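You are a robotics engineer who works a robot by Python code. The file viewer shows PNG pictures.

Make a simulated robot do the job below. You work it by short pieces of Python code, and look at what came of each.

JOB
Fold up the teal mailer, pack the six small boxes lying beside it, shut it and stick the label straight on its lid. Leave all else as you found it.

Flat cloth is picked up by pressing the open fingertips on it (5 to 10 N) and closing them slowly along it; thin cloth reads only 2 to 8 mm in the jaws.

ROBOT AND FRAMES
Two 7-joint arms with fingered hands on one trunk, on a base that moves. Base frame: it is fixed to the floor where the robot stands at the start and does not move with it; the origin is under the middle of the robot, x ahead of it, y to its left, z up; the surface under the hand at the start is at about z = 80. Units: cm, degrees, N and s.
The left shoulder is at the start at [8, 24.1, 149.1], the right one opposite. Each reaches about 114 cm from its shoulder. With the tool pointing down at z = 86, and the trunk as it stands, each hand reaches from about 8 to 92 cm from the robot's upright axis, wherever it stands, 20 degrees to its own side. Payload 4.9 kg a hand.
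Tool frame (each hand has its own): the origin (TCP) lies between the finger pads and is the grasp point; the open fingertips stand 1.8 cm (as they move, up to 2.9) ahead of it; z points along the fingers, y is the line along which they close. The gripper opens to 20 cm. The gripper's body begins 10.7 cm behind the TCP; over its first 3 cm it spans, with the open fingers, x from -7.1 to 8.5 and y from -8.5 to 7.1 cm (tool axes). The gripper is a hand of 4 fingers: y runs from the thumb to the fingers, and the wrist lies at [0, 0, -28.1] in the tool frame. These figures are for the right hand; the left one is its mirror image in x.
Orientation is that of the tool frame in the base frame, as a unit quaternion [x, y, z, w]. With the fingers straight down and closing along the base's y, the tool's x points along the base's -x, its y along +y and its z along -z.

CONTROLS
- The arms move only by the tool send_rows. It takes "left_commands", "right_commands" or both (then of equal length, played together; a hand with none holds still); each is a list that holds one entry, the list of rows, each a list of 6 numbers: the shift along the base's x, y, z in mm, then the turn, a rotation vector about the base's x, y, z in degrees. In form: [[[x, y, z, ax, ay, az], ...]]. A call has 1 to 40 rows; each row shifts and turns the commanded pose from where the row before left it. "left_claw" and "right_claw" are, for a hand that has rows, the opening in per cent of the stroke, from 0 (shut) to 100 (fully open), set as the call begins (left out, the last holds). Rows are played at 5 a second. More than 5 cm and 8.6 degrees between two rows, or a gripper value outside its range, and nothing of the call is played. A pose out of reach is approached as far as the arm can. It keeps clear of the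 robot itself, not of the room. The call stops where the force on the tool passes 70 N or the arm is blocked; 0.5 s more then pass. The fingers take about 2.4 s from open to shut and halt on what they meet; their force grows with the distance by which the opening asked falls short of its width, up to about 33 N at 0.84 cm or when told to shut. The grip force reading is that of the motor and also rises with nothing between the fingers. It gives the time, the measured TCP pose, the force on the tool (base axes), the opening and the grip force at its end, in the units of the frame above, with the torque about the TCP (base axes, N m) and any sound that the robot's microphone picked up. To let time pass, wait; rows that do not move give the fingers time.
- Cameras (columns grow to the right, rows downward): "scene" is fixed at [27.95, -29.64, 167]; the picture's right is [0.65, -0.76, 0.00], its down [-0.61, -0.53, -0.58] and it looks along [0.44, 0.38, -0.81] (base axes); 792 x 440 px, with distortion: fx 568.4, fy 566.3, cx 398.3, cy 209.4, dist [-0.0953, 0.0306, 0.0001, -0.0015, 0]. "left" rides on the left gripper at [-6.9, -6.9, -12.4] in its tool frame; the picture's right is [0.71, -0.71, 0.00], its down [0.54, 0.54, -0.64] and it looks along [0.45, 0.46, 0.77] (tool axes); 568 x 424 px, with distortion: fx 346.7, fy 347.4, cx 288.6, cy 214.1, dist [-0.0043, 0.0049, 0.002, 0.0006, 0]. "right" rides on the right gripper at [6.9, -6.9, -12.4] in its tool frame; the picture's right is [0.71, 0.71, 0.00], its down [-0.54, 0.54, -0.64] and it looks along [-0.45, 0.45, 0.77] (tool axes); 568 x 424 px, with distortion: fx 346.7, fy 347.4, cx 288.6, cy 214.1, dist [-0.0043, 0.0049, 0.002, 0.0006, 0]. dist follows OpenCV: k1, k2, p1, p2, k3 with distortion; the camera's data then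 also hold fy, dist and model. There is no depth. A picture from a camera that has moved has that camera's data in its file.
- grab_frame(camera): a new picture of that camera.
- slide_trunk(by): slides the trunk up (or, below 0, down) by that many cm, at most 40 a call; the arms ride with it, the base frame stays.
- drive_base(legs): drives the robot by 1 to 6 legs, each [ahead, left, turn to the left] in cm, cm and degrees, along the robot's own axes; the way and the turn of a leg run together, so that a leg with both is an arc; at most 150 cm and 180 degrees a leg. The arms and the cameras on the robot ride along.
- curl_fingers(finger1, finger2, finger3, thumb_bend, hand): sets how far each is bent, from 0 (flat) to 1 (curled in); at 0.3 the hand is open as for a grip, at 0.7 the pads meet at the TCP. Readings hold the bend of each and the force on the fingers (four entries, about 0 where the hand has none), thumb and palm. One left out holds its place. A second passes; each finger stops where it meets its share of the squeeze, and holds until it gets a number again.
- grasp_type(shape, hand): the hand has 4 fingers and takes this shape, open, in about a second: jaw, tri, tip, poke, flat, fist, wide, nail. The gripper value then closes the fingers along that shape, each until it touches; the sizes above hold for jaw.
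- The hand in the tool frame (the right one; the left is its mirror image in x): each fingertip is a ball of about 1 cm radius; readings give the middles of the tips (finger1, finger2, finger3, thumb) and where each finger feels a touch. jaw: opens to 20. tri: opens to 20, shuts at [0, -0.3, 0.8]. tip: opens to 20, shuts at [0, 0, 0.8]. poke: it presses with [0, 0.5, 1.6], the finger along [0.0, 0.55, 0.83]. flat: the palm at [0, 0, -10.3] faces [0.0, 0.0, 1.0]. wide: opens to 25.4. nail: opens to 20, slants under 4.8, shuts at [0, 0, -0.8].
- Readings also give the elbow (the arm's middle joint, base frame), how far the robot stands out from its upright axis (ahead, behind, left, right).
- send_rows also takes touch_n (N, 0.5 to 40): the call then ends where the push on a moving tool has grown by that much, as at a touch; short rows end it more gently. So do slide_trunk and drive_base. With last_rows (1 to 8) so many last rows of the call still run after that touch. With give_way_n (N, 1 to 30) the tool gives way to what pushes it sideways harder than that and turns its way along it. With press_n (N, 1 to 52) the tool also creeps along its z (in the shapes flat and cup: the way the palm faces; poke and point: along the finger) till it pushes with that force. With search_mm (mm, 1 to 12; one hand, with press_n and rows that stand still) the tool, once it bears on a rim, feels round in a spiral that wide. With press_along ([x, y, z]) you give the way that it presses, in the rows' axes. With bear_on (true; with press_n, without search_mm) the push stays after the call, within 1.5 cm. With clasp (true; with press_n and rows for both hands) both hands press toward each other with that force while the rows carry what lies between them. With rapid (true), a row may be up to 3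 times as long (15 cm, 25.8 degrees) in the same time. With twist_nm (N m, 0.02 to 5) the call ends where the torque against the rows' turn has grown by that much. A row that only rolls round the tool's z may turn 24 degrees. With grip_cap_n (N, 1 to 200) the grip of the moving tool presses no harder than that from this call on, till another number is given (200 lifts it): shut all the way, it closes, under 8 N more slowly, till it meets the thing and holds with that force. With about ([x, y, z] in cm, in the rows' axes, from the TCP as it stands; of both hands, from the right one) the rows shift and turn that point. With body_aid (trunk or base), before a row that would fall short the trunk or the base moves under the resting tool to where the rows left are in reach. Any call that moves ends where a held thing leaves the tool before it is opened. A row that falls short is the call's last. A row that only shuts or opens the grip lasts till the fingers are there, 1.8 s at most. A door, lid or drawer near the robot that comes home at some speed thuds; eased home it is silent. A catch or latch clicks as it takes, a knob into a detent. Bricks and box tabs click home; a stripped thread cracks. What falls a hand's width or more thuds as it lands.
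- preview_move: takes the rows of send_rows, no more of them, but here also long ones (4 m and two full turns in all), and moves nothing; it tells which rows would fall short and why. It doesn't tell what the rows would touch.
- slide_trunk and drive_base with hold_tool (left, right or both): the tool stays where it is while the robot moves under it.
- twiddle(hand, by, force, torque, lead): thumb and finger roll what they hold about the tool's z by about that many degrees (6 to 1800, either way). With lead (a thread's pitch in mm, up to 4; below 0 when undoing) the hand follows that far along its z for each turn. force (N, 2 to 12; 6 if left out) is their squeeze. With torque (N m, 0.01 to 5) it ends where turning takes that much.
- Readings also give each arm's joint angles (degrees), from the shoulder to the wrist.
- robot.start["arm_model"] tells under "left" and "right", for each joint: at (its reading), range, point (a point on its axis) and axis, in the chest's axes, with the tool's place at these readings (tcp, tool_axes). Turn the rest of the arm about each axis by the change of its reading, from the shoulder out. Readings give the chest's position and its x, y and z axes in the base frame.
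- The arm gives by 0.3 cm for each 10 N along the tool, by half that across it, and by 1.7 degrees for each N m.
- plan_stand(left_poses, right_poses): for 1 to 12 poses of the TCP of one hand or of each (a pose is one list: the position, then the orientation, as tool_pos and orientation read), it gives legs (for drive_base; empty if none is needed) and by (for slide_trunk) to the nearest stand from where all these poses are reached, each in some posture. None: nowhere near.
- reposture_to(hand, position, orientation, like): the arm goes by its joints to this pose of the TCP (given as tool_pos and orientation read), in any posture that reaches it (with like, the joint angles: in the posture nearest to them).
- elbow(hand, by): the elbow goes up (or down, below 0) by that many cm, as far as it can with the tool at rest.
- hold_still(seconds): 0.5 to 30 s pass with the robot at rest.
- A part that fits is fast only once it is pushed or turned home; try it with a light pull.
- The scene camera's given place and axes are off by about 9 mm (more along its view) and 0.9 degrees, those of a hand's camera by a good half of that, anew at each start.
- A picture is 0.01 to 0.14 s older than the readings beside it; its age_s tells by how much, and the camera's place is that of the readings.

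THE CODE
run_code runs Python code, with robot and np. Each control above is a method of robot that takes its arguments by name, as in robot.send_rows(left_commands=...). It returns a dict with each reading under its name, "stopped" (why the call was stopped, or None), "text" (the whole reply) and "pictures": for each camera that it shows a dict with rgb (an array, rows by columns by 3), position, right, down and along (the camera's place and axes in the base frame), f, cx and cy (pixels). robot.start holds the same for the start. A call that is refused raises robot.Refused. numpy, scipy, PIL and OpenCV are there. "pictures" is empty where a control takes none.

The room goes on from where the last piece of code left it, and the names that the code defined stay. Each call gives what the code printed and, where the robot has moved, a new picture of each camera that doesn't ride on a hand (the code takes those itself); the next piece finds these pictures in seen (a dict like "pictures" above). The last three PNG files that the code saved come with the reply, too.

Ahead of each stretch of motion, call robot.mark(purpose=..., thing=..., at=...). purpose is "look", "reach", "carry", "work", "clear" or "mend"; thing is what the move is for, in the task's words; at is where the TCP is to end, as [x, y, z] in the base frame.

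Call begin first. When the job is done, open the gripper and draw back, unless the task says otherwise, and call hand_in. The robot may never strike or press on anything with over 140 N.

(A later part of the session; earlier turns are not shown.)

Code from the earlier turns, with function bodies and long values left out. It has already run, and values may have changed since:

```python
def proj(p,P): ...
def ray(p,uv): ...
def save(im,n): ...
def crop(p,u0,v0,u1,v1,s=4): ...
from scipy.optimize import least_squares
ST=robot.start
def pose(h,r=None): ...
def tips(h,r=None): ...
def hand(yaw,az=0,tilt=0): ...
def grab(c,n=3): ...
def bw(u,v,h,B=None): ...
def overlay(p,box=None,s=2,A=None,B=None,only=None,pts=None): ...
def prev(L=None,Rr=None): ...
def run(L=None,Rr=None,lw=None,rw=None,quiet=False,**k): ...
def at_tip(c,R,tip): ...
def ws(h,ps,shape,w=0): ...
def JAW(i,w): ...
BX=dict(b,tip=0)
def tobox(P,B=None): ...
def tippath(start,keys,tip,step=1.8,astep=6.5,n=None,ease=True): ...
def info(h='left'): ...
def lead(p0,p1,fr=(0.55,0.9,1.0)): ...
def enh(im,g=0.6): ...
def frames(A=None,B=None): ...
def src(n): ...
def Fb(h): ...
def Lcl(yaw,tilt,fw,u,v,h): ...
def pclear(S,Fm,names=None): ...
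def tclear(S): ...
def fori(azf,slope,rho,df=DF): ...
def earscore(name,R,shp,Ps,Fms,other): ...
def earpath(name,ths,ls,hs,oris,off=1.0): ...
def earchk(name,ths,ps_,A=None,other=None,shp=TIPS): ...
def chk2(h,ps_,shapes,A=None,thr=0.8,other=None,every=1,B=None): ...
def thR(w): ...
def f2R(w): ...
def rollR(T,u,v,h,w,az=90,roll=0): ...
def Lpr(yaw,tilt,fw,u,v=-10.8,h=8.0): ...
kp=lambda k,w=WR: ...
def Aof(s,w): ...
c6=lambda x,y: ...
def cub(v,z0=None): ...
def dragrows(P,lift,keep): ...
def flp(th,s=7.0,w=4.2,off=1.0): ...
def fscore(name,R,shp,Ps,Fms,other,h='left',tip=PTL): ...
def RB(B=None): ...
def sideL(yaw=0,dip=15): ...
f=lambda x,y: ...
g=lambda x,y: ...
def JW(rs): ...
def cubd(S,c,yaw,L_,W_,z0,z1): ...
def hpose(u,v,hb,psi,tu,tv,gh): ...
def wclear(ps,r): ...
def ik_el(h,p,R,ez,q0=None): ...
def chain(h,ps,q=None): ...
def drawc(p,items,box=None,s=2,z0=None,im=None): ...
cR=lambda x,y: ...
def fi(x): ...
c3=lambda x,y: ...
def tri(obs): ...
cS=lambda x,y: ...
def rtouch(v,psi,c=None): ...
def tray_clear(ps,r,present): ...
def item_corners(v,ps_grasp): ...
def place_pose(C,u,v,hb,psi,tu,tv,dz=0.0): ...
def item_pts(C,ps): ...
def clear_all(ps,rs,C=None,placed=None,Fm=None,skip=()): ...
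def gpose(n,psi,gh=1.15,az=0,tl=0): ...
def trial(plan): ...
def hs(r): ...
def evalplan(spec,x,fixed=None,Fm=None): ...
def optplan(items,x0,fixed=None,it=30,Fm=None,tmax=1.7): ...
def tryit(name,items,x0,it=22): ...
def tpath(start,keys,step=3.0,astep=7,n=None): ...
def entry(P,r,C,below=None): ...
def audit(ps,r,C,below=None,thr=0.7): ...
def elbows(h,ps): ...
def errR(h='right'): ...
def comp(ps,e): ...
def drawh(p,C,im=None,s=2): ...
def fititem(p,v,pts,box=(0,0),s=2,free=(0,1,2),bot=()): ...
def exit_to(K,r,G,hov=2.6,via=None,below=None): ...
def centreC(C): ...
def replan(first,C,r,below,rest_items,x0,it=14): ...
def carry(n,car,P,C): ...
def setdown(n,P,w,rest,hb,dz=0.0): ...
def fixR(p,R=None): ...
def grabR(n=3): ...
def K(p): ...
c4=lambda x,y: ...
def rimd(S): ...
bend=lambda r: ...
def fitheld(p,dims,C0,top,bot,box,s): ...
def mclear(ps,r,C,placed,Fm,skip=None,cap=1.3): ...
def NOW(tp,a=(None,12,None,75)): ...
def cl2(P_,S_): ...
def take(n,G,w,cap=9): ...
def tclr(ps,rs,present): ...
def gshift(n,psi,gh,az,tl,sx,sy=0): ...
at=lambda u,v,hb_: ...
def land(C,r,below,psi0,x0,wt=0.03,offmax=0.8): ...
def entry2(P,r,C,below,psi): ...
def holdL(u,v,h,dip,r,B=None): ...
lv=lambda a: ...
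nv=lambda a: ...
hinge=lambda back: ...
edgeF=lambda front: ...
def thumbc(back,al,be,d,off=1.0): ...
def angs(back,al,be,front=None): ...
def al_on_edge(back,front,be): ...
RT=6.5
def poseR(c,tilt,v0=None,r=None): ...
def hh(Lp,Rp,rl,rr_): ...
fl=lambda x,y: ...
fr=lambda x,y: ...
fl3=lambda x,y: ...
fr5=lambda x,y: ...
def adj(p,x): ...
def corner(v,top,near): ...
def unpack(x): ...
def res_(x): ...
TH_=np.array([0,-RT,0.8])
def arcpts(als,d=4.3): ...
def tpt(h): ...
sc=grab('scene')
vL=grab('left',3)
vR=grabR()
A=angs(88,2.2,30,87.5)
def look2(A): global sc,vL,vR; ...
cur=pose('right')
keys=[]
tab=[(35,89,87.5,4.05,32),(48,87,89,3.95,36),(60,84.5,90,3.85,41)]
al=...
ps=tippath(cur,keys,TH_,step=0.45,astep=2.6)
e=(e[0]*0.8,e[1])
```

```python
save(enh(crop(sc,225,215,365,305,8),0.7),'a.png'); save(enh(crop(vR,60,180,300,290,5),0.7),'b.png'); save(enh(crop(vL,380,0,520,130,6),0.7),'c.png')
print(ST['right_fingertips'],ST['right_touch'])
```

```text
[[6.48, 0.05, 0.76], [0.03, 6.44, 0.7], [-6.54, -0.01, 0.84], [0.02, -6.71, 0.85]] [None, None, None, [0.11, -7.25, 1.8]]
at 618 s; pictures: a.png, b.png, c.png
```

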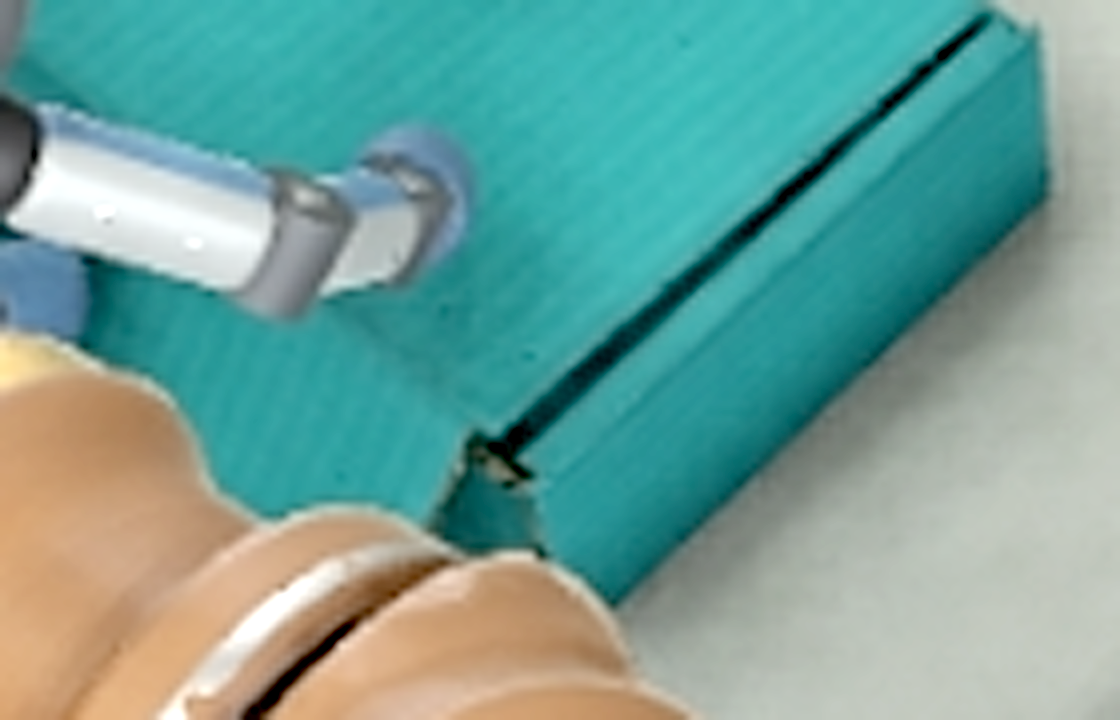

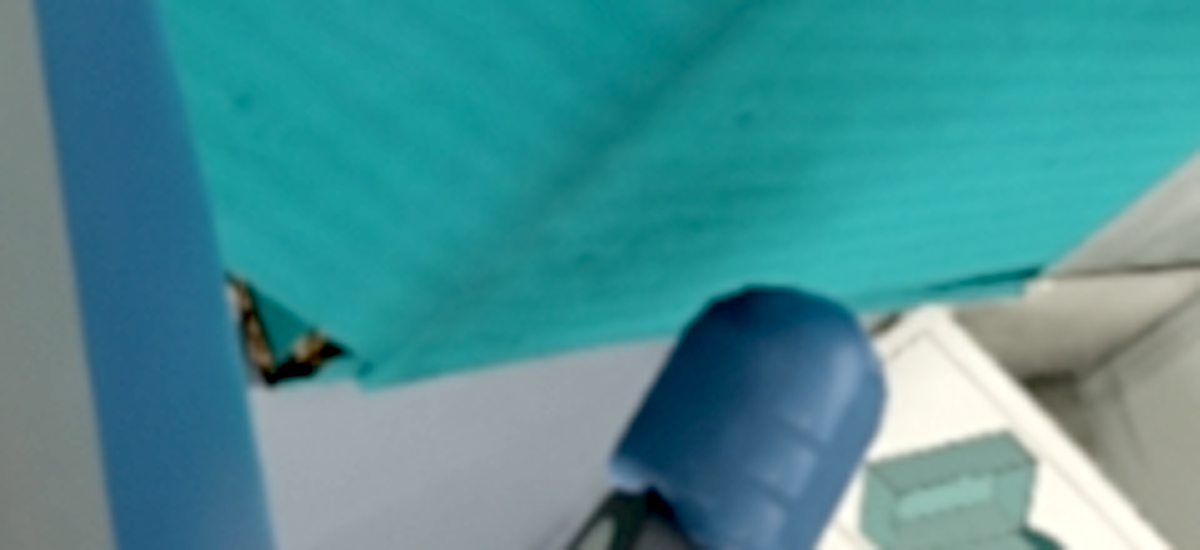

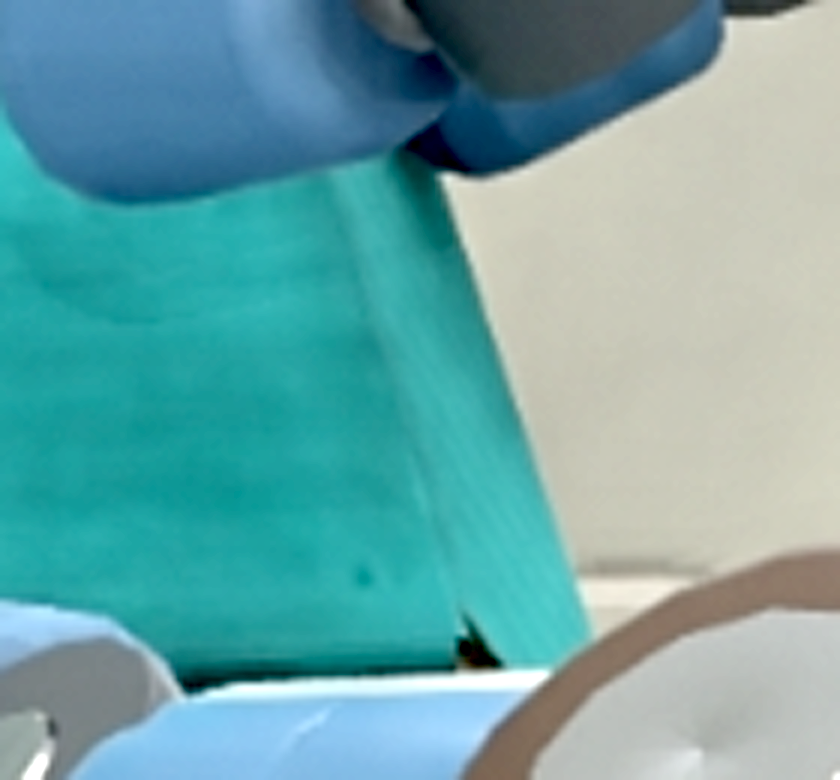

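```python
def cp(box,s): return lambda x,y:np.array([box[0]+(x+.5)/s-.5,box[1]+(y+.5)/s-.5])
def fitl(free,A,B,pk,ln=()):
    def setx(x):
        a,b=dict(A),dict(B)
        for k,v in zip(free,x): (b if k in b else a)[k]=float(v)
        return a,b
    x0=np.array([B[k] if k in B else A[k] for k in free],float)
    def f_(x):
        Fm=frames(*setx(x)); W=lambda n,q:Fm[n][0]@np.array(q,float)+Fm[n][1]; r=[proj(p,W(n,q))[0]-uv for p,n,q,uv in pk]
        for p,n,a,b,uv in ln:
            d=ray(p,[uv])[0]; d=d/np.linalg.norm(d); o=np.array(p['position']); nn=np.cross(W(n,a)-o,W(n,b)-o); r.append([d@nn/np.linalg.norm(nn)*p['f']])
        return np.concatenate(r+[(x-x0)*.03])
    s=least_squares(f_,x0,loss='soft_l1',f_scale=2); a,b=setx(s.x); print({k:round(float(v),2) for k,v in zip(free,s.x)},'alpha',round(180-a['back']-a['lid'],1),s.fun[:-len(x0)].round(1)); return a,b
fs,fR,fL_=cp((225,215),8),cp((60,180),5),cp((380,0),6); f2=cp((0,0),2); fs5=cp((160,150),5)
W0=-0.13
pk=[(sc,'lid',(28.35,-10.5,W0),fs(497,437)),(sc,'lid',(13.95,-10.5,W0),fs(980,8)),(sc,'lid',(13.95,10.5,W0),fs5(525,33)),(sc,'sR',(7.5,-18.1,W0),fs(1037,32)),(sc,'base',(7.5,-11.6,-0.1),fs(1048,195)),(sc,'front',(-13.8,-11.25,0),fs(524,478)),
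    (vR,'lid',(28.35,-10.5,W0),fR(362,385)),(vR,'lid',(13.95,-10.5,W0),fR(1050,267)),(vR,'front',(-13.8,-11.25,0),fR(272,378)),(vL,'lid',(28.35,10.5,W0),fL_(457,668))]
ln=[(vR,'tuck',(34.25,-8,0),(34.25,8,0),f2(318,0)),(vR,'tuck',(34.25,-8,0),(34.25,8,0),f2(247,125)),(vR,'tuck',(28.35,-10.15,0),(32,-10.15,0),fR(235,272)),(sc,'tuck',(28.35,-10.15,0),(32,-10.15,0),fs(432,520)),(vL,'tuck',(34.25,-8,W0),(34.25,8,W0),fL_(445,180)),(vL,'tuck',(34.25,-8,W0),(34.25,8,W0),fL_(540,470))]
A1,B1=fitl(['back','lid','tuck','front','x','y','yaw'],angs(91,2,55,92),BX,pk,ln)
def state(A,B=None):
    al=180-A['back']-A['lid']; C_=hinge(A['back'])+14.4*lv(al); t=lv(al-A['tuck']); c=tobox(tips('right')[3],B)[[0,2]] if B else tobox(tips('right')[3])[[0,2]]
    print('crease',C_.round(2),'tip',(C_+5.9*t).round(2),'edge',edgeF(A['front']).round(2),'thumb',c.round(2),'d',round((c-C_)@t,2),'off',round((c-C_)@nv(al-A['tuck']),2),'s',round((edgeF(A['front'])-C_)@t,2),'gap',round(-(edgeF(A['front'])-C_)@nv(al-A['tuck']),2))
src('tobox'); state(A1,B1)
```

```text
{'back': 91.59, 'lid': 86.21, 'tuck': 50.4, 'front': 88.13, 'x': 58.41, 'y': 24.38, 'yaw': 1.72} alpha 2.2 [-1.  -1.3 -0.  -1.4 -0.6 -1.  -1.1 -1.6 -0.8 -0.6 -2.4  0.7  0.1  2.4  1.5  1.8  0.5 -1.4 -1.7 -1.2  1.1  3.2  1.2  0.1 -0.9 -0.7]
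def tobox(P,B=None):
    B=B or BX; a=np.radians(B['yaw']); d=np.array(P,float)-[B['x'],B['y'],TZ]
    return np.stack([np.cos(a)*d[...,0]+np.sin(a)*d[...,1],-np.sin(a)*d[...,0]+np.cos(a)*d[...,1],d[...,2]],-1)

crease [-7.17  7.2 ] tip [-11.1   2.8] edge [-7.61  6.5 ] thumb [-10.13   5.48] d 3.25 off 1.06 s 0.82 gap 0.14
at 618 s; pictures: none, as the robot has not moved
```

```python
BX.update(B1); cur=pose('right'); keys=[]
tab=[(60,89.5,88,3.2,41),(70,86.5,88,3.15,41),(80,84,87.5,3.05,41)]
for be,bk,fr_,d,tl in tab:
    al=al_on_edge(bk,fr_,be); c=thumbc(bk,al,be,d,1.05); keys.append(poseR(c,tl,r=6.65)); print(be,round(al,1),c.round(2))
ps=tippath(cur,keys,TH_,step=0.5,astep=2.6); e=errR(); print(len(ps),e[0],np.degrees(e[1].as_rotvec())); e=(e[0]*0.8,e[1])
robot.mark(purpose='work',thing='tuck flap of the teal mailer (bring it inside the front wall)',at=[round(float(x),1) for x in keys[-1][0]])
r=run(None,comp(ps,e),quiet=True,touch_n=12); info('right'); info('left'); print(ST.get('left_still pressing with')); print(tpt('right'),tpt('left'))
look2(angs(84,al,80,87.5))
```

```text
60 5.1 [-9.59  5.93]
70 9.9 [-8.87  6.91]
80 17.4 [-7.99  8.69]
10 [-0.49 -0.05 -0.28] [-0.01  0.95  0.19]
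620.9 stop None w 10.92 F [-0.8, -0.8, 0.9] ff [0.1, 0.1, 0.0, 0.0, 0.9, 0.1] tips [[-2.53, 6.75, 12.99], [2.15, 0.29, 17.33], [-2.56, -6.27, 12.91], [-7.41, 0.3, 8.5]] | other [1.6, 1.9, 17.4] [10.9, 0.0, 0.1, 0.1, 7.1, 0.1]
620.9 stop None w 6.22 F [1.6, 1.9, 17.4] ff [10.9, 0.0, 0.1, 0.1, 7.1, 0.1] tips [[2.94, 12.15, 7.6], [3.17, 14.29, 2.42], [-2.46, 14.38, 2.24], [-2.66, 12.18, 7.49]] | other [-0.8, -0.8, 0.9] [0.1, 0.1, 0.0, 0.0, 0.9, 0.1]
18
[None, None, None, [-6.92, 0.71, 7.46]] [[3.29, 11.29, 6.86], None, None, [-3.23, 11.2, 6.73]]
at 621 s; pictures: scene, a.png, b.png, c.png
```

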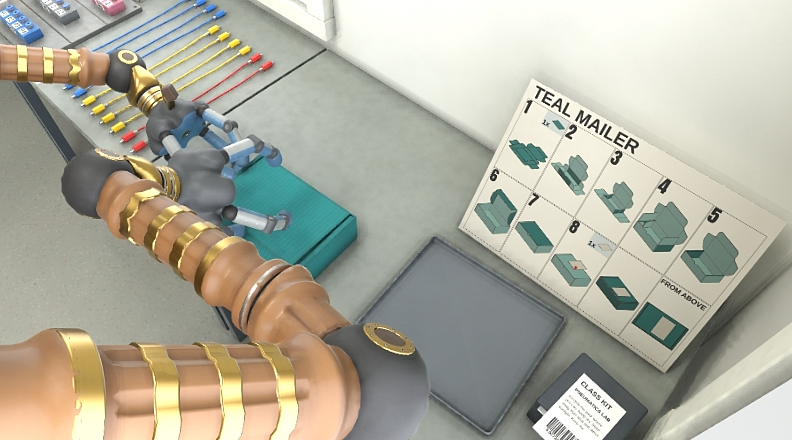

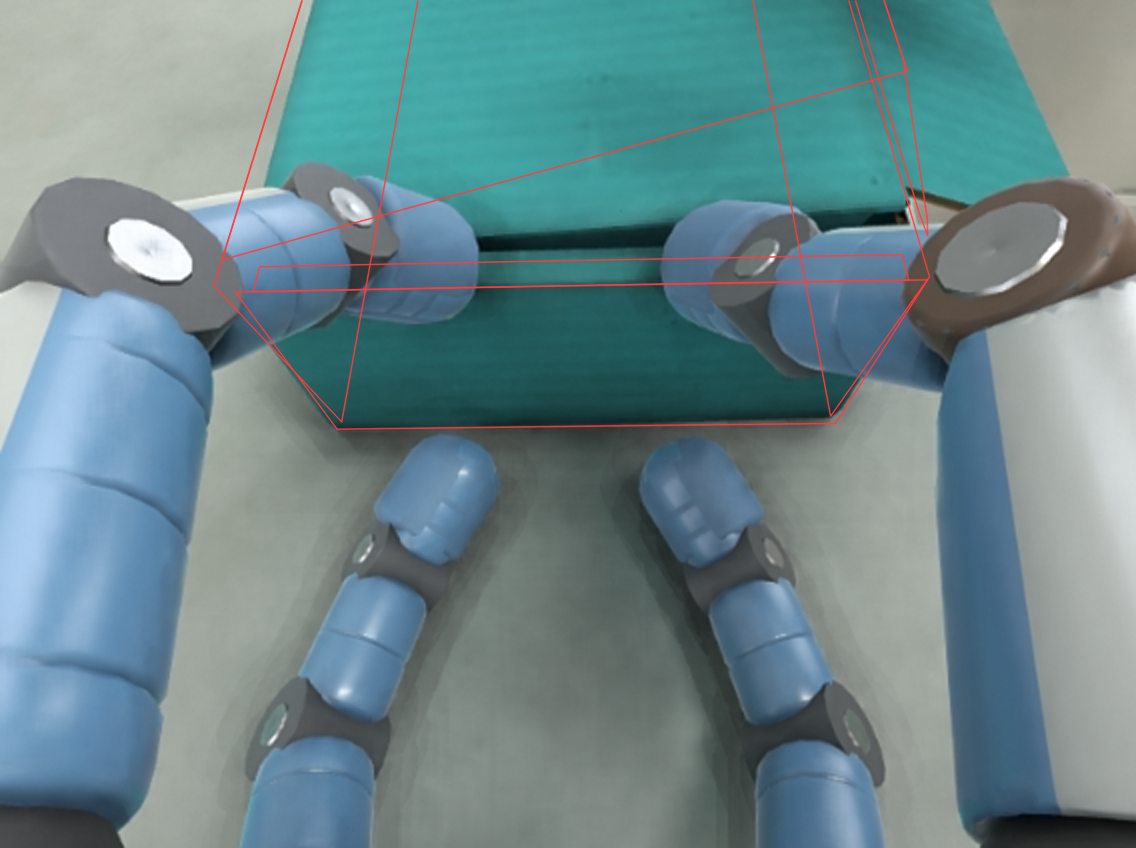

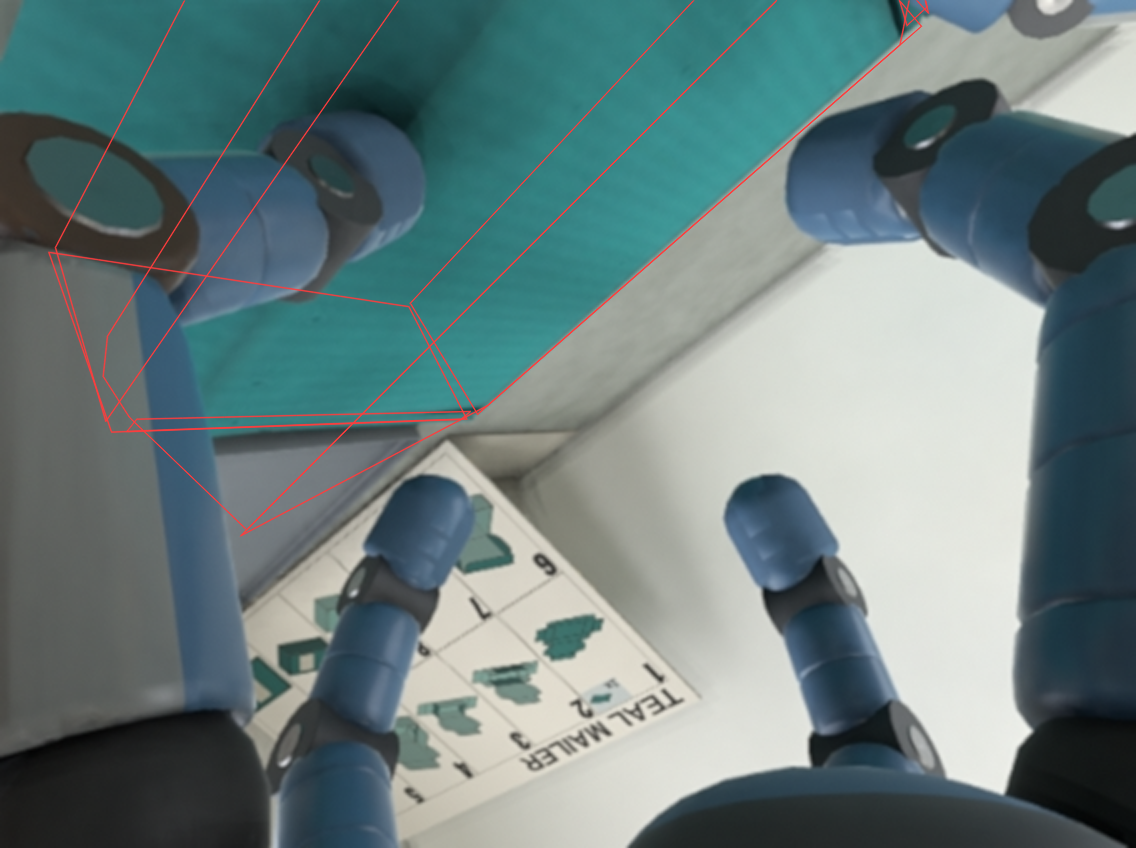

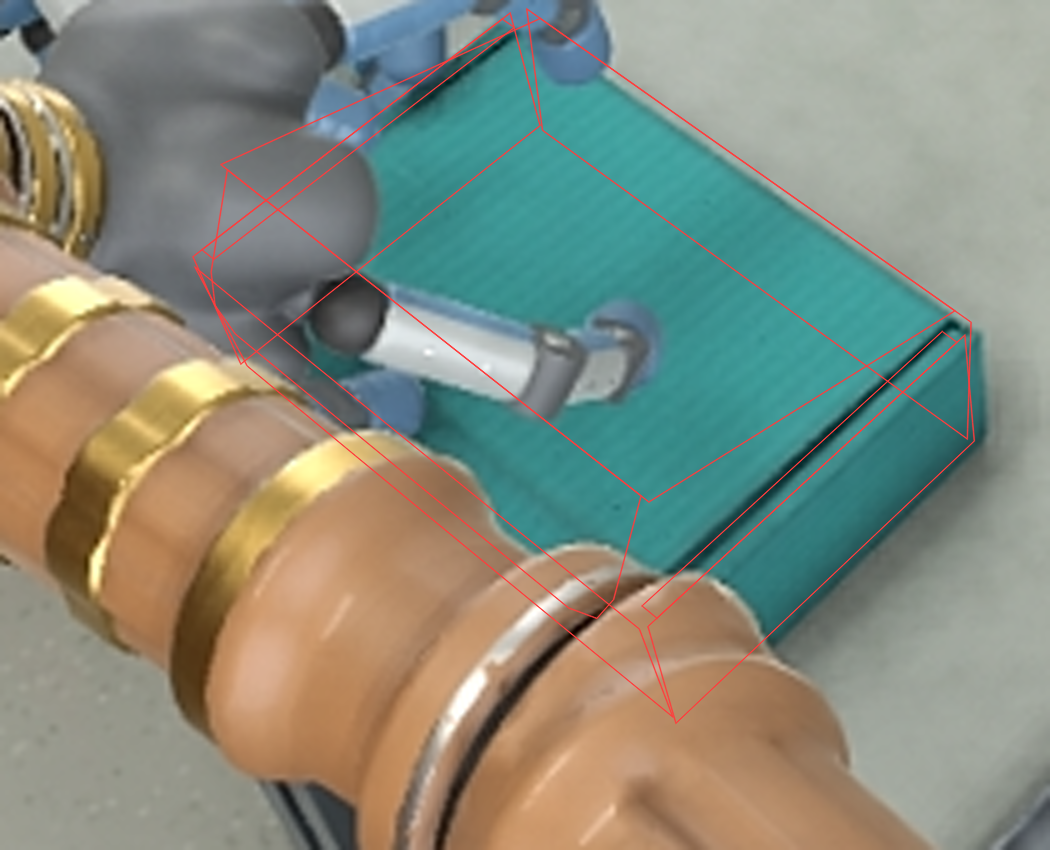

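```python
pk=[(sc,'lid',(13.95,-10.5,W0),fs5(953,318)),(sc,'sR',(7.5,-18.1,W0),fs5(983,335)),(sc,'base',(7.5,-11.6,-0.1),fs5(990,437)),(vR,'lid',(13.95,-10.5,W0),f2(478,407)),(vL,'lid',(28.35,10.5,W0),f2(905,208)),(vL,'tuck',(28.35,10.15,W0),f2(906,186)),(vL,'base',(7.5,11.6,-0.1),f2(337,428)),(vL,'base',(-7.5,11.6,-0.1),f2(831,421))]
ln=[(vL,'tuck',(34.25,-8,W0),(34.25,8,W0),f2(991,0)),(vL,'tuck',(34.25,-8,W0),(34.25,8,W0),f2(1060,160)),(vL,'tuck',(28.35,10.15,W0),(32,10.15,W0),f2(975,202)),(vR,'tuck',(34.25,-8,0),(34.25,8,0),f2(17,0)),(vR,'tuck',(34.25,-8,0),(34.25,8,0),f2(0,58)),(vR,'lid',(13.95,-10.5,W0),(28,-10.5,W0),f2(220,437))]
A2,B2=fitl(['back','lid','tuck','x','y','yaw'],angs(88,3,20,87),BX,pk,ln); state(A2,B2)
for w_ in (11,13,15,17): print(w_,np.round(JAW(3,w_),2).tolist(),np.round(JAW(0,w_),2).tolist())
save(overlay(vL,None,2,A=A2,B=B2,only=['lid','tuck','front','sL']),'a.png'); save(overlay(vR,None,2,A=A2,B=B2,only=['lid','tuck','front','sL']),'b.png')
```

```text
{'back': 90.2, 'lid': 85.98, 'tuck': 24.9, 'x': 58.59, 'y': 24.18, 'yaw': 2.3} alpha 3.8 [-0.9 -0.2 -1.5 -0.4 -1.2  0.6  1.7  1.3  0.2 -4.3 -0.9  0.7 -0.5  0.7 -0.1 -0.8 -0.4  1.  -2.7  0.2  1.2  1.6]
crease [-6.99  7.61] tip [-12.5    5.49] edge [-7.73  6.49] thumb [-7.58  8.5 ] d 0.22 off 1.05 s 1.1 gap 0.77
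11 [[5.2, -11.3], [8.66, -5.22], [7.22, -1.59], [6.5, 0.8]] [[5.2, -11.3], [8.57, -5.16], [7.79, -1.34], [6.5, 0.8]]
13 [[5.2, -11.3], [9.0, -5.42], [8.04, -1.64], [7.5, 0.8]] [[5.2, -11.3], [8.9, -5.35], [8.55, -1.47], [7.5, 0.8]]
15 [[5.2, -11.3], [9.2, -5.56], [8.91, -1.67], [8.5, 0.8]] [[5.2, -11.3], [9.07, -5.47], [9.28, -1.57], [8.5, 0.8]]
17 [[5.2, -11.3], [9.17, -5.54], [9.78, -1.68], [9.5, 0.8]] [[5.2, -11.3], [8.98, -5.41], [10.01, -1.65], [9.5, 0.8]]
at 621 s; pictures: a.png, b.png
```

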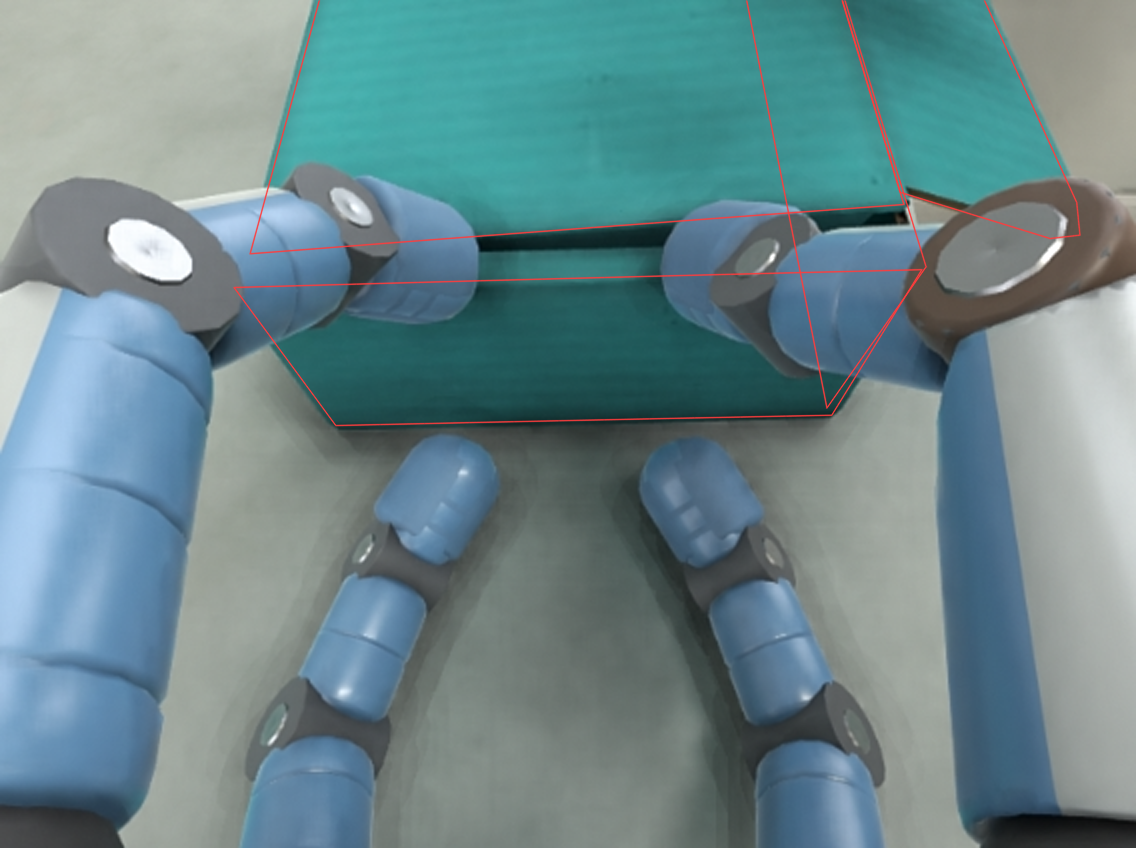

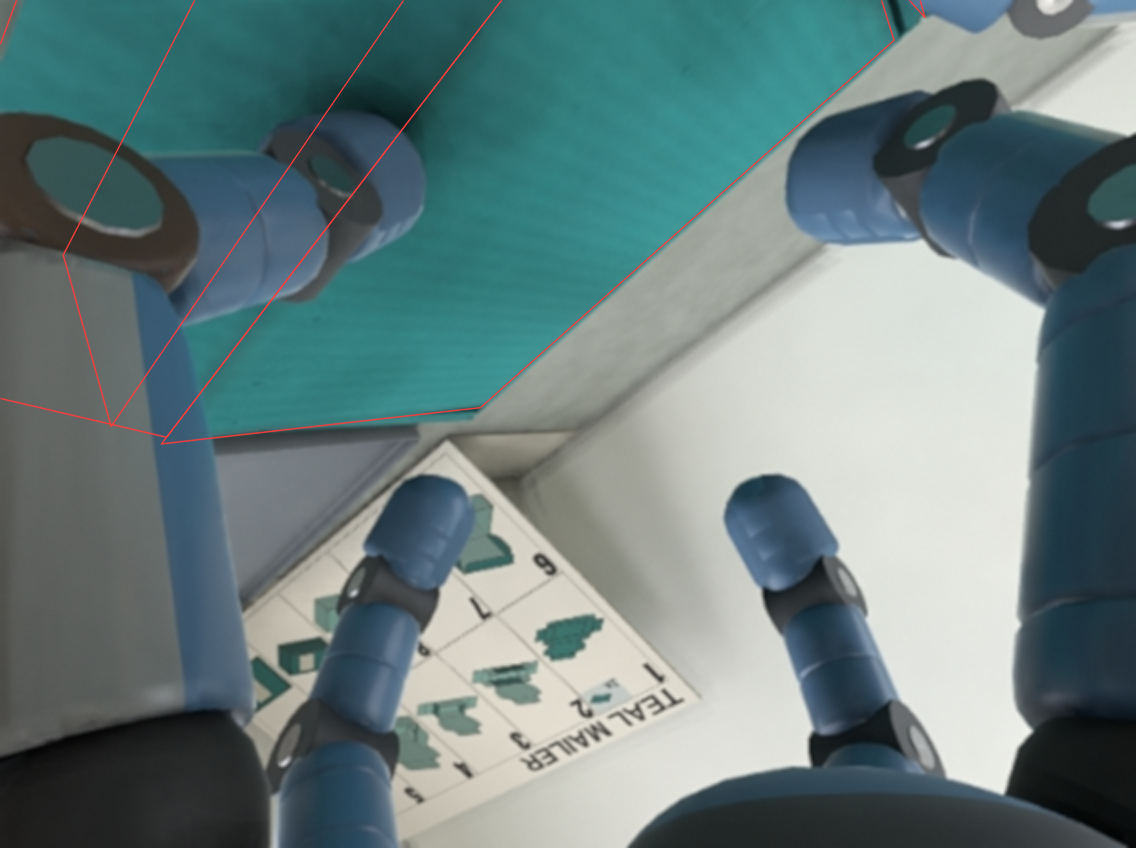

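```python
BX.update(B2); RT=8.0; TH_=np.array([0,-RT,0.8]); cur=pose('right'); print(tobox(cur[0]+cur[1].apply(TH_)))
keys=[poseR(thumbc(90.5,al,be,d,1.1),tl) for al,be,d,tl in [(6,27,2.2,34),(10,28,3.8,21),(14,28,5.1,10)]]
ps=tippath(cur,keys,TH_,step=1.0,astep=4.5); print(len(ps))
for q,(al,be) in zip(keys,[(6,27),(10,28),(14,28)]):
    S,lab=ws('right',q,JW([RT]*4)); D=pclear(S,frames(angs(90.5,al,be)),['lid','tuck']); nt=np.array([not l.startswith('f4') for l in lab]); print({k:round(x[nt].min(),2) for k,x in D.items()},hh(pose('left'),q,4.1,RT))
robot.mark(purpose='mend',thing='tuck flap of the teal mailer (take it by its free edge)',at=[round(float(x),1) for x in keys[-1][0]])
e=errR(); print(e[0]); e=(e[0]*0.6,e[1])
r=run(None,comp(ps,e),rw=14,quiet=True); info('right'); info('left'); print(ST.get('left_still pressing with')); print(tpt('right'),ST['right_fingertips'],ST.get('right_touch'))
look2(angs(90.5,14,28))
```

```text
[-8.67  0.57  7.57]
9
{'lid': np.float64(3.95), 'tuck': np.float64(5.13)} (np.float64(4.6), 'f4.2', 'f1.2')
{'lid': np.float64(2.14), 'tuck': np.float64(3.29)} (np.float64(3.9), 'f4.2', 'f1.2')
{'lid': np.float64(0.66), 'tuck': np.float64(1.76)} (np.float64(3.6), 'f4.2', 'f1.2')
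[ 0.01 -0.06 -0.35]
623.2 stop None w 13.93 F [-0.2, -0.8, -0.2] ff [0.1, 0.1, 0.0, 0.0, 0.4, 0.1] tips [[-4.05, 8.25, 11.32], [3.69, 0.36, 12.65], [-4.06, -7.65, 11.27], [-11.87, 0.4, 9.9]] | other [1.4, 1.8, 18.6] [9.2, 0.0, 0.1, 0.0, 8.8, 0.0]
623.2 stop None w 6.19 F [1.4, 1.8, 18.6] ff [9.2, 0.0, 0.1, 0.0, 8.8, 0.0] tips [[3.0, 12.28, 7.74], [3.14, 14.49, 2.42], [-2.49, 14.63, 2.24], [-2.77, 12.3, 7.48]] | other [-0.2, -0.8, -0.2] [0.1, 0.1, 0.0, 0.0, 0.4, 0.1]
18
[None, None, None, [-12.27, 0.54, 8.86]] [[7.89, 0.02, 0.8], [0.0, 7.88, 0.81], [-8.01, 0.01, 0.82], [0.03, -7.92, 0.84]] [None, None, None, [0.17, -8.49, 1.8]]
at 623 s; pictures: scene, a.png, b.png, c.png
```

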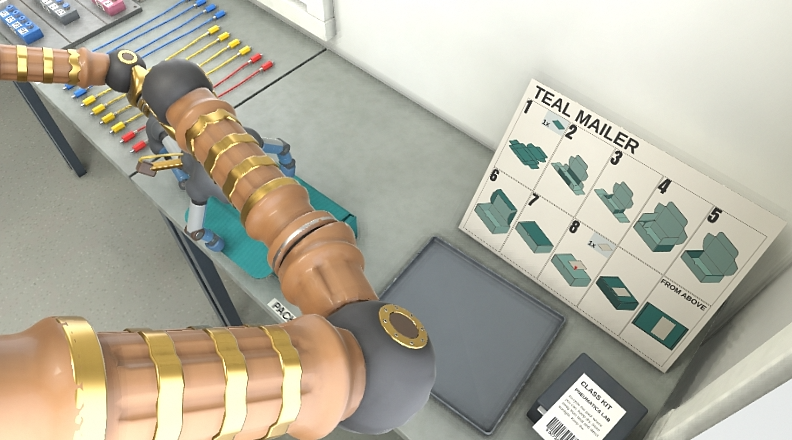

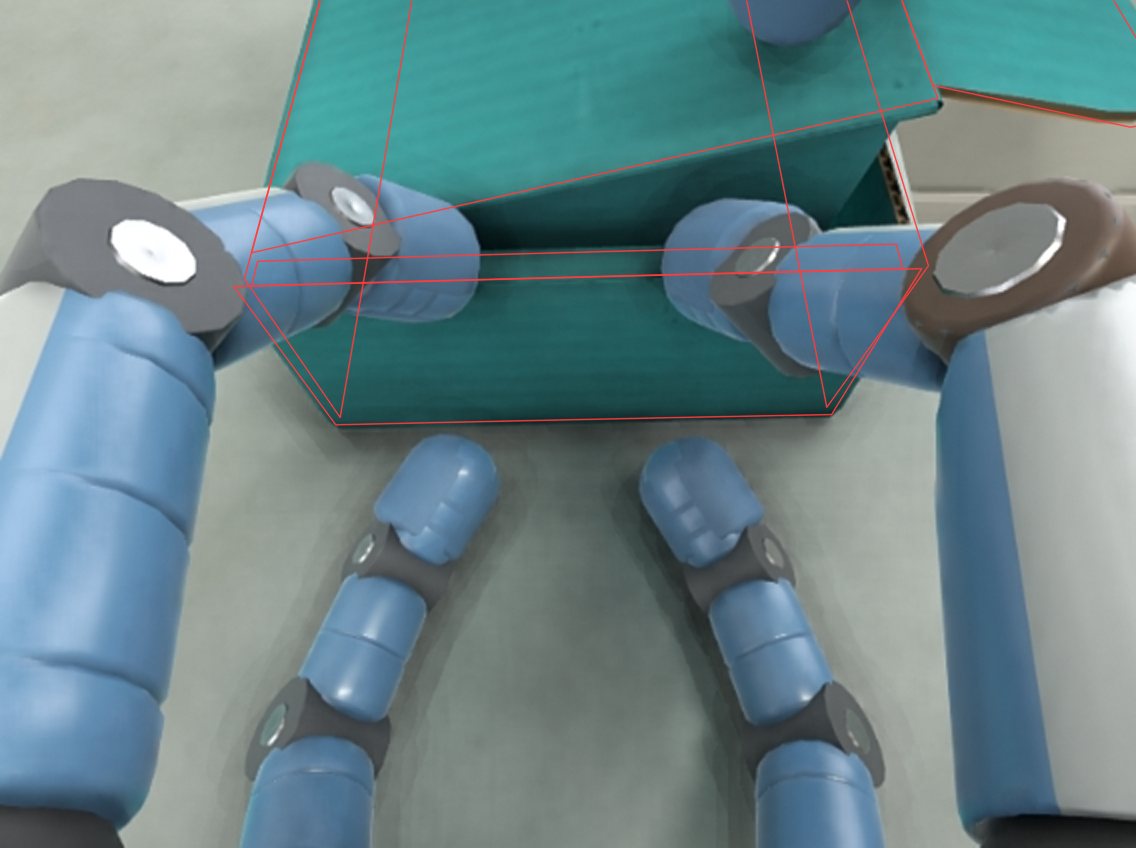

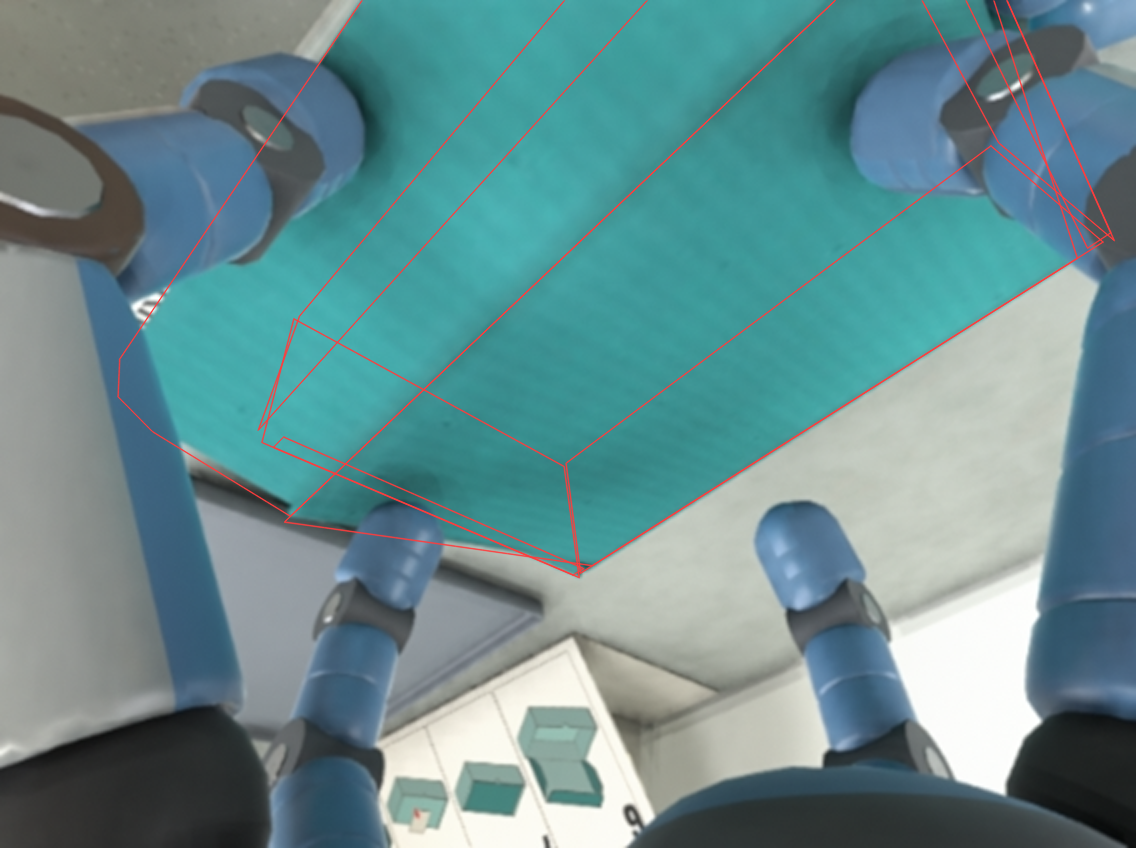

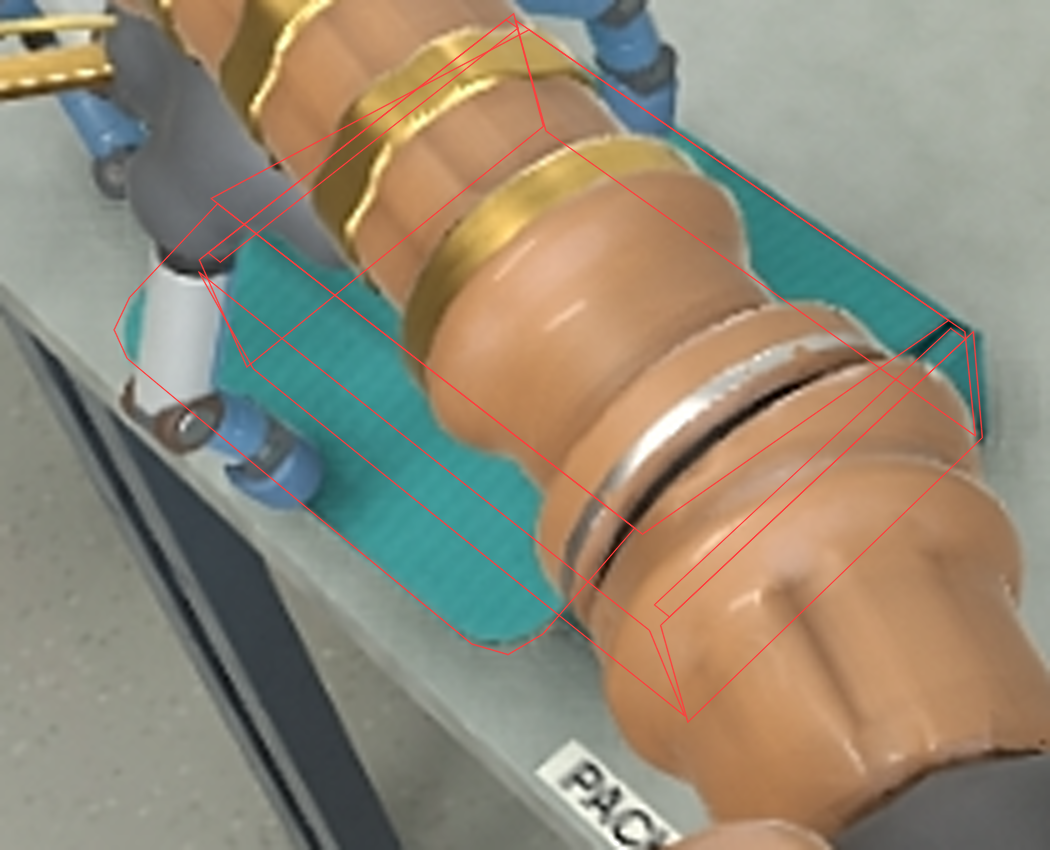

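```python
cur=pose('right'); q=poseR([-12.77,9.68],10,r=7.92); ps=lead(cur,q,(0.4,0.8,1.0))
r=run(None,comp(ps,errR()),quiet=True); info('right'); print(tpt('right'),ST['right_fingertips'],ST.get('right_touch'))
vR=grabR(); vL=grab('left',3); A=angs(90.5,14,28)
save(overlay(vR,(40,0,260,170),5,A=A,only=['tuck'],pts=[tips('right')[3]]),'a.png'); save(overlay(vL,None,2,A=A,only=['tuck','lid']),'b.png')
```

```text
624.2 stop None w 14.02 F [-0.4, 0.1, 0.4] ff [0.1, 0.1, 0.0, 0.0, 0.7, 0.0] tips [[-4.73, 8.06, 10.91], [2.99, 0.16, 12.35], [-4.78, -7.84, 11.04], [-12.72, 0.2, 9.6]] | other [0.6, 0.9, 18.1] [11.1, 0.0, 0.0, 0.0, 7.1, 0.0]
[None, None, None, [-12.33, 0.23, 8.74]] [[7.89, 0.02, 0.8], [0.0, 7.88, 0.81], [-8.01, 0.01, 0.82], [0.02, -8.07, 0.77]] [None, None, None, [0.06, -7.84, 1.69]]
at 624 s; pictures: scene, a.png, b.png
```

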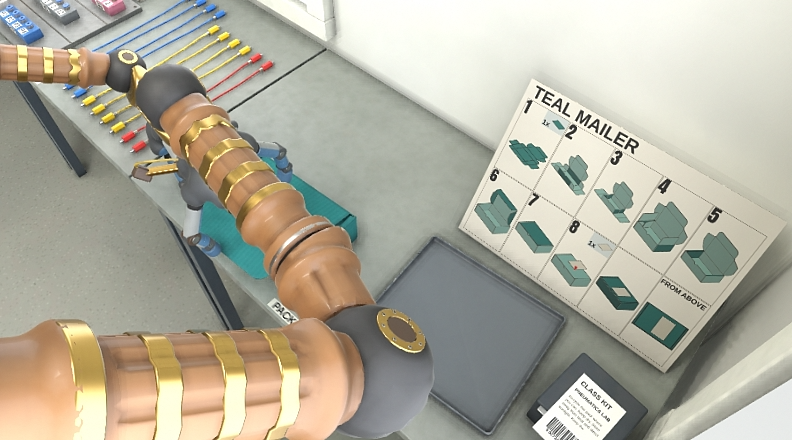

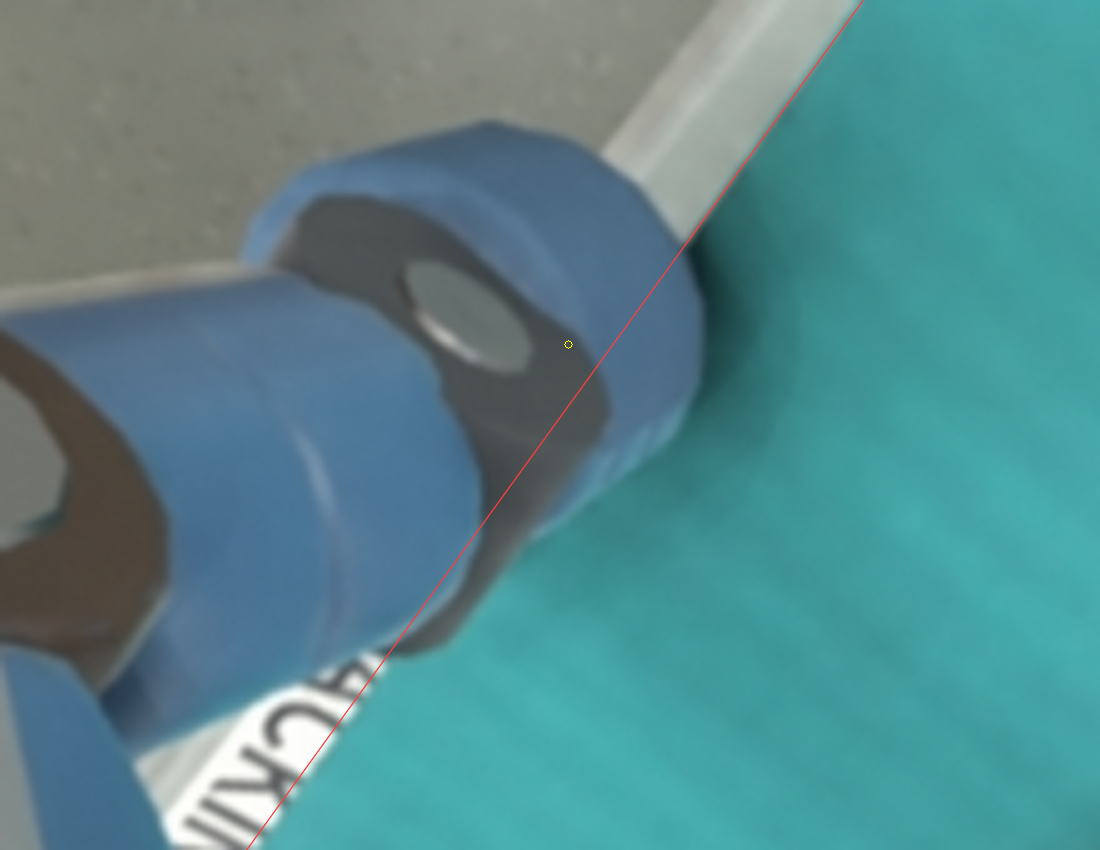

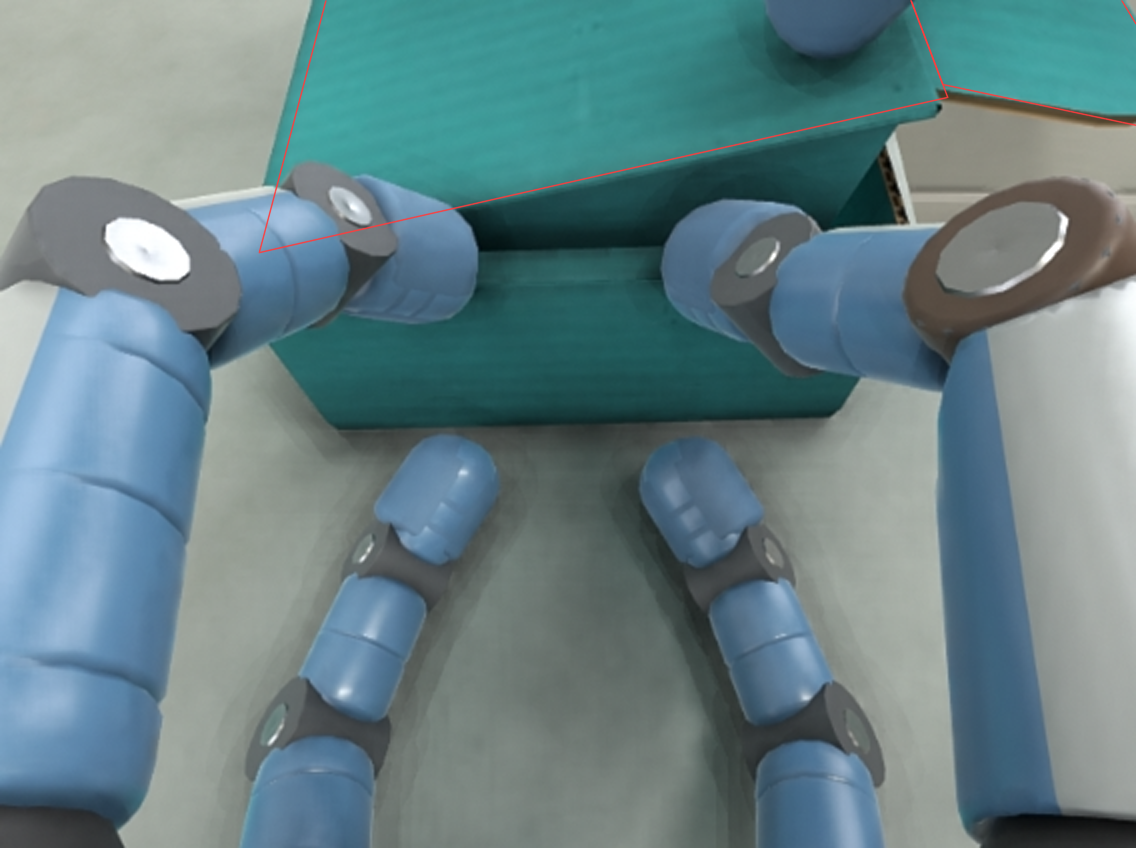

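```python
def two(tip,bk):
    d=np.array(tip)-hinge(bk); rho=np.linalg.norm(d); be=np.degrees(np.arccos(np.clip((rho**2-14.4**2-5.9**2)/(2*14.4*5.9),-1,1))); el=np.degrees(np.arctan2(d[1],-d[0]))
    return el+np.degrees(np.arctan2(5.9*np.sin(np.radians(be)),14.4+5.9*np.cos(np.radians(be)))),be
CT=np.array([0.03,-7.83,1.70]); cur=pose('right'); c0=tobox(cur[0]+cur[1].apply(CT)); print(c0)
poseC=lambda u,h,tl,v=0.2:at_tip(bw(u,v,h),hand(BX['yaw'],BX['yaw'],tl),CT)
tab=[(c0[0]+0.08,c0[2],22,90),(-11.6,8.7,37,85),(-10.6,8.6,46,82.6),(-9.6,8.5,50,82.6),(-8,8.15,51,82.6),(-6.7,7.7,51,82.6)]
for u,h,tl,bk in tab:
    al,be=two([u+0.08,h-0.08],bk); q=poseC(u,h,tl); S,lab=ws('right',q,JW([RT]*4)); D=pclear(S,frames(angs(bk,al,be)),['lid','tuck','front']); nt=np.array([not l.startswith('f4') for l in lab])
    print(round(al,1),round(be,1),{k:(round(x[nt].min(),2),round(x[~nt].min(),2)) for k,x in D.items()},hh(pose('left'),q,4.1,RT))
keys=[poseC(u,h,tl) for u,h,tl,bk in tab]
ps=tippath(cur,keys[:4],CT,step=0.45,astep=4.5); print(len(ps)); elbows('right',ps); pv=prev(None,ps+tippath(ps[-1],keys[4:],CT,step=0.6))
```

```text
[-12.32   0.2    8.73]
14.9 31.7 {'front': (np.float64(5.33), np.float64(4.62)), 'lid': (np.float64(1.21), np.float64(5.11)), 'tuck': (np.float64(1.28), np.float64(-0.14))} (np.float64(4.8), 'f4.1', 'f1.2')
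15.4 33.5 {'front': (np.float64(6.71), np.float64(4.13)), 'lid': (np.float64(2.51), np.float64(5.3)), 'tuck': (np.float64(2.51), np.float64(-0.14))} (np.float64(5.8), 'f4.1', 'f1.2')
19.3 48.0 {'front': (np.float64(7.43), np.float64(3.26)), 'lid': (np.float64(2.36), np.float64(5.26)), 'tuck': (np.float64(2.36), np.float64(-0.14))} (np.float64(6.2), 'f4.1', 'f1.2')
23.0 63.2 {'front': (np.float64(7.78), np.float64(2.41)), 'lid': (np.float64(1.69), np.float64(5.14)), 'tuck': (np.float64(1.69), np.float64(-0.14))} (np.float64(6.3), 'f4.1', 'f1.2')
26.4 82.8 {'front': (np.float64(8.06), np.float64(1.16)), 'lid': (np.float64(0.85), np.float64(4.88)), 'tuck': (np.float64(0.85), np.float64(-0.15))} (np.float64(6.0), 'f4.1', 'f1.2')
27.1 96.8 {'front': (np.float64(8.32), np.float64(0.5)), 'lid': (np.float64(0.85), np.float64(4.64)), 'tuck': (np.float64(1.1), np.float64(-0.16))} (np.float64(5.8), 'f4.1', 'f1.2')
13
  elbow min y -18.0 q6 -97 ik 0.0
every row is in reach
right fingertips at the last pose, as now bent (base frame): [[55.8, 32.0, 94.1], [61.0, 24.3, 100.3], [56.3, 16.2, 94.2], [51.0, 23.9, 87.9]]
at 624 s; pictures: scene
```

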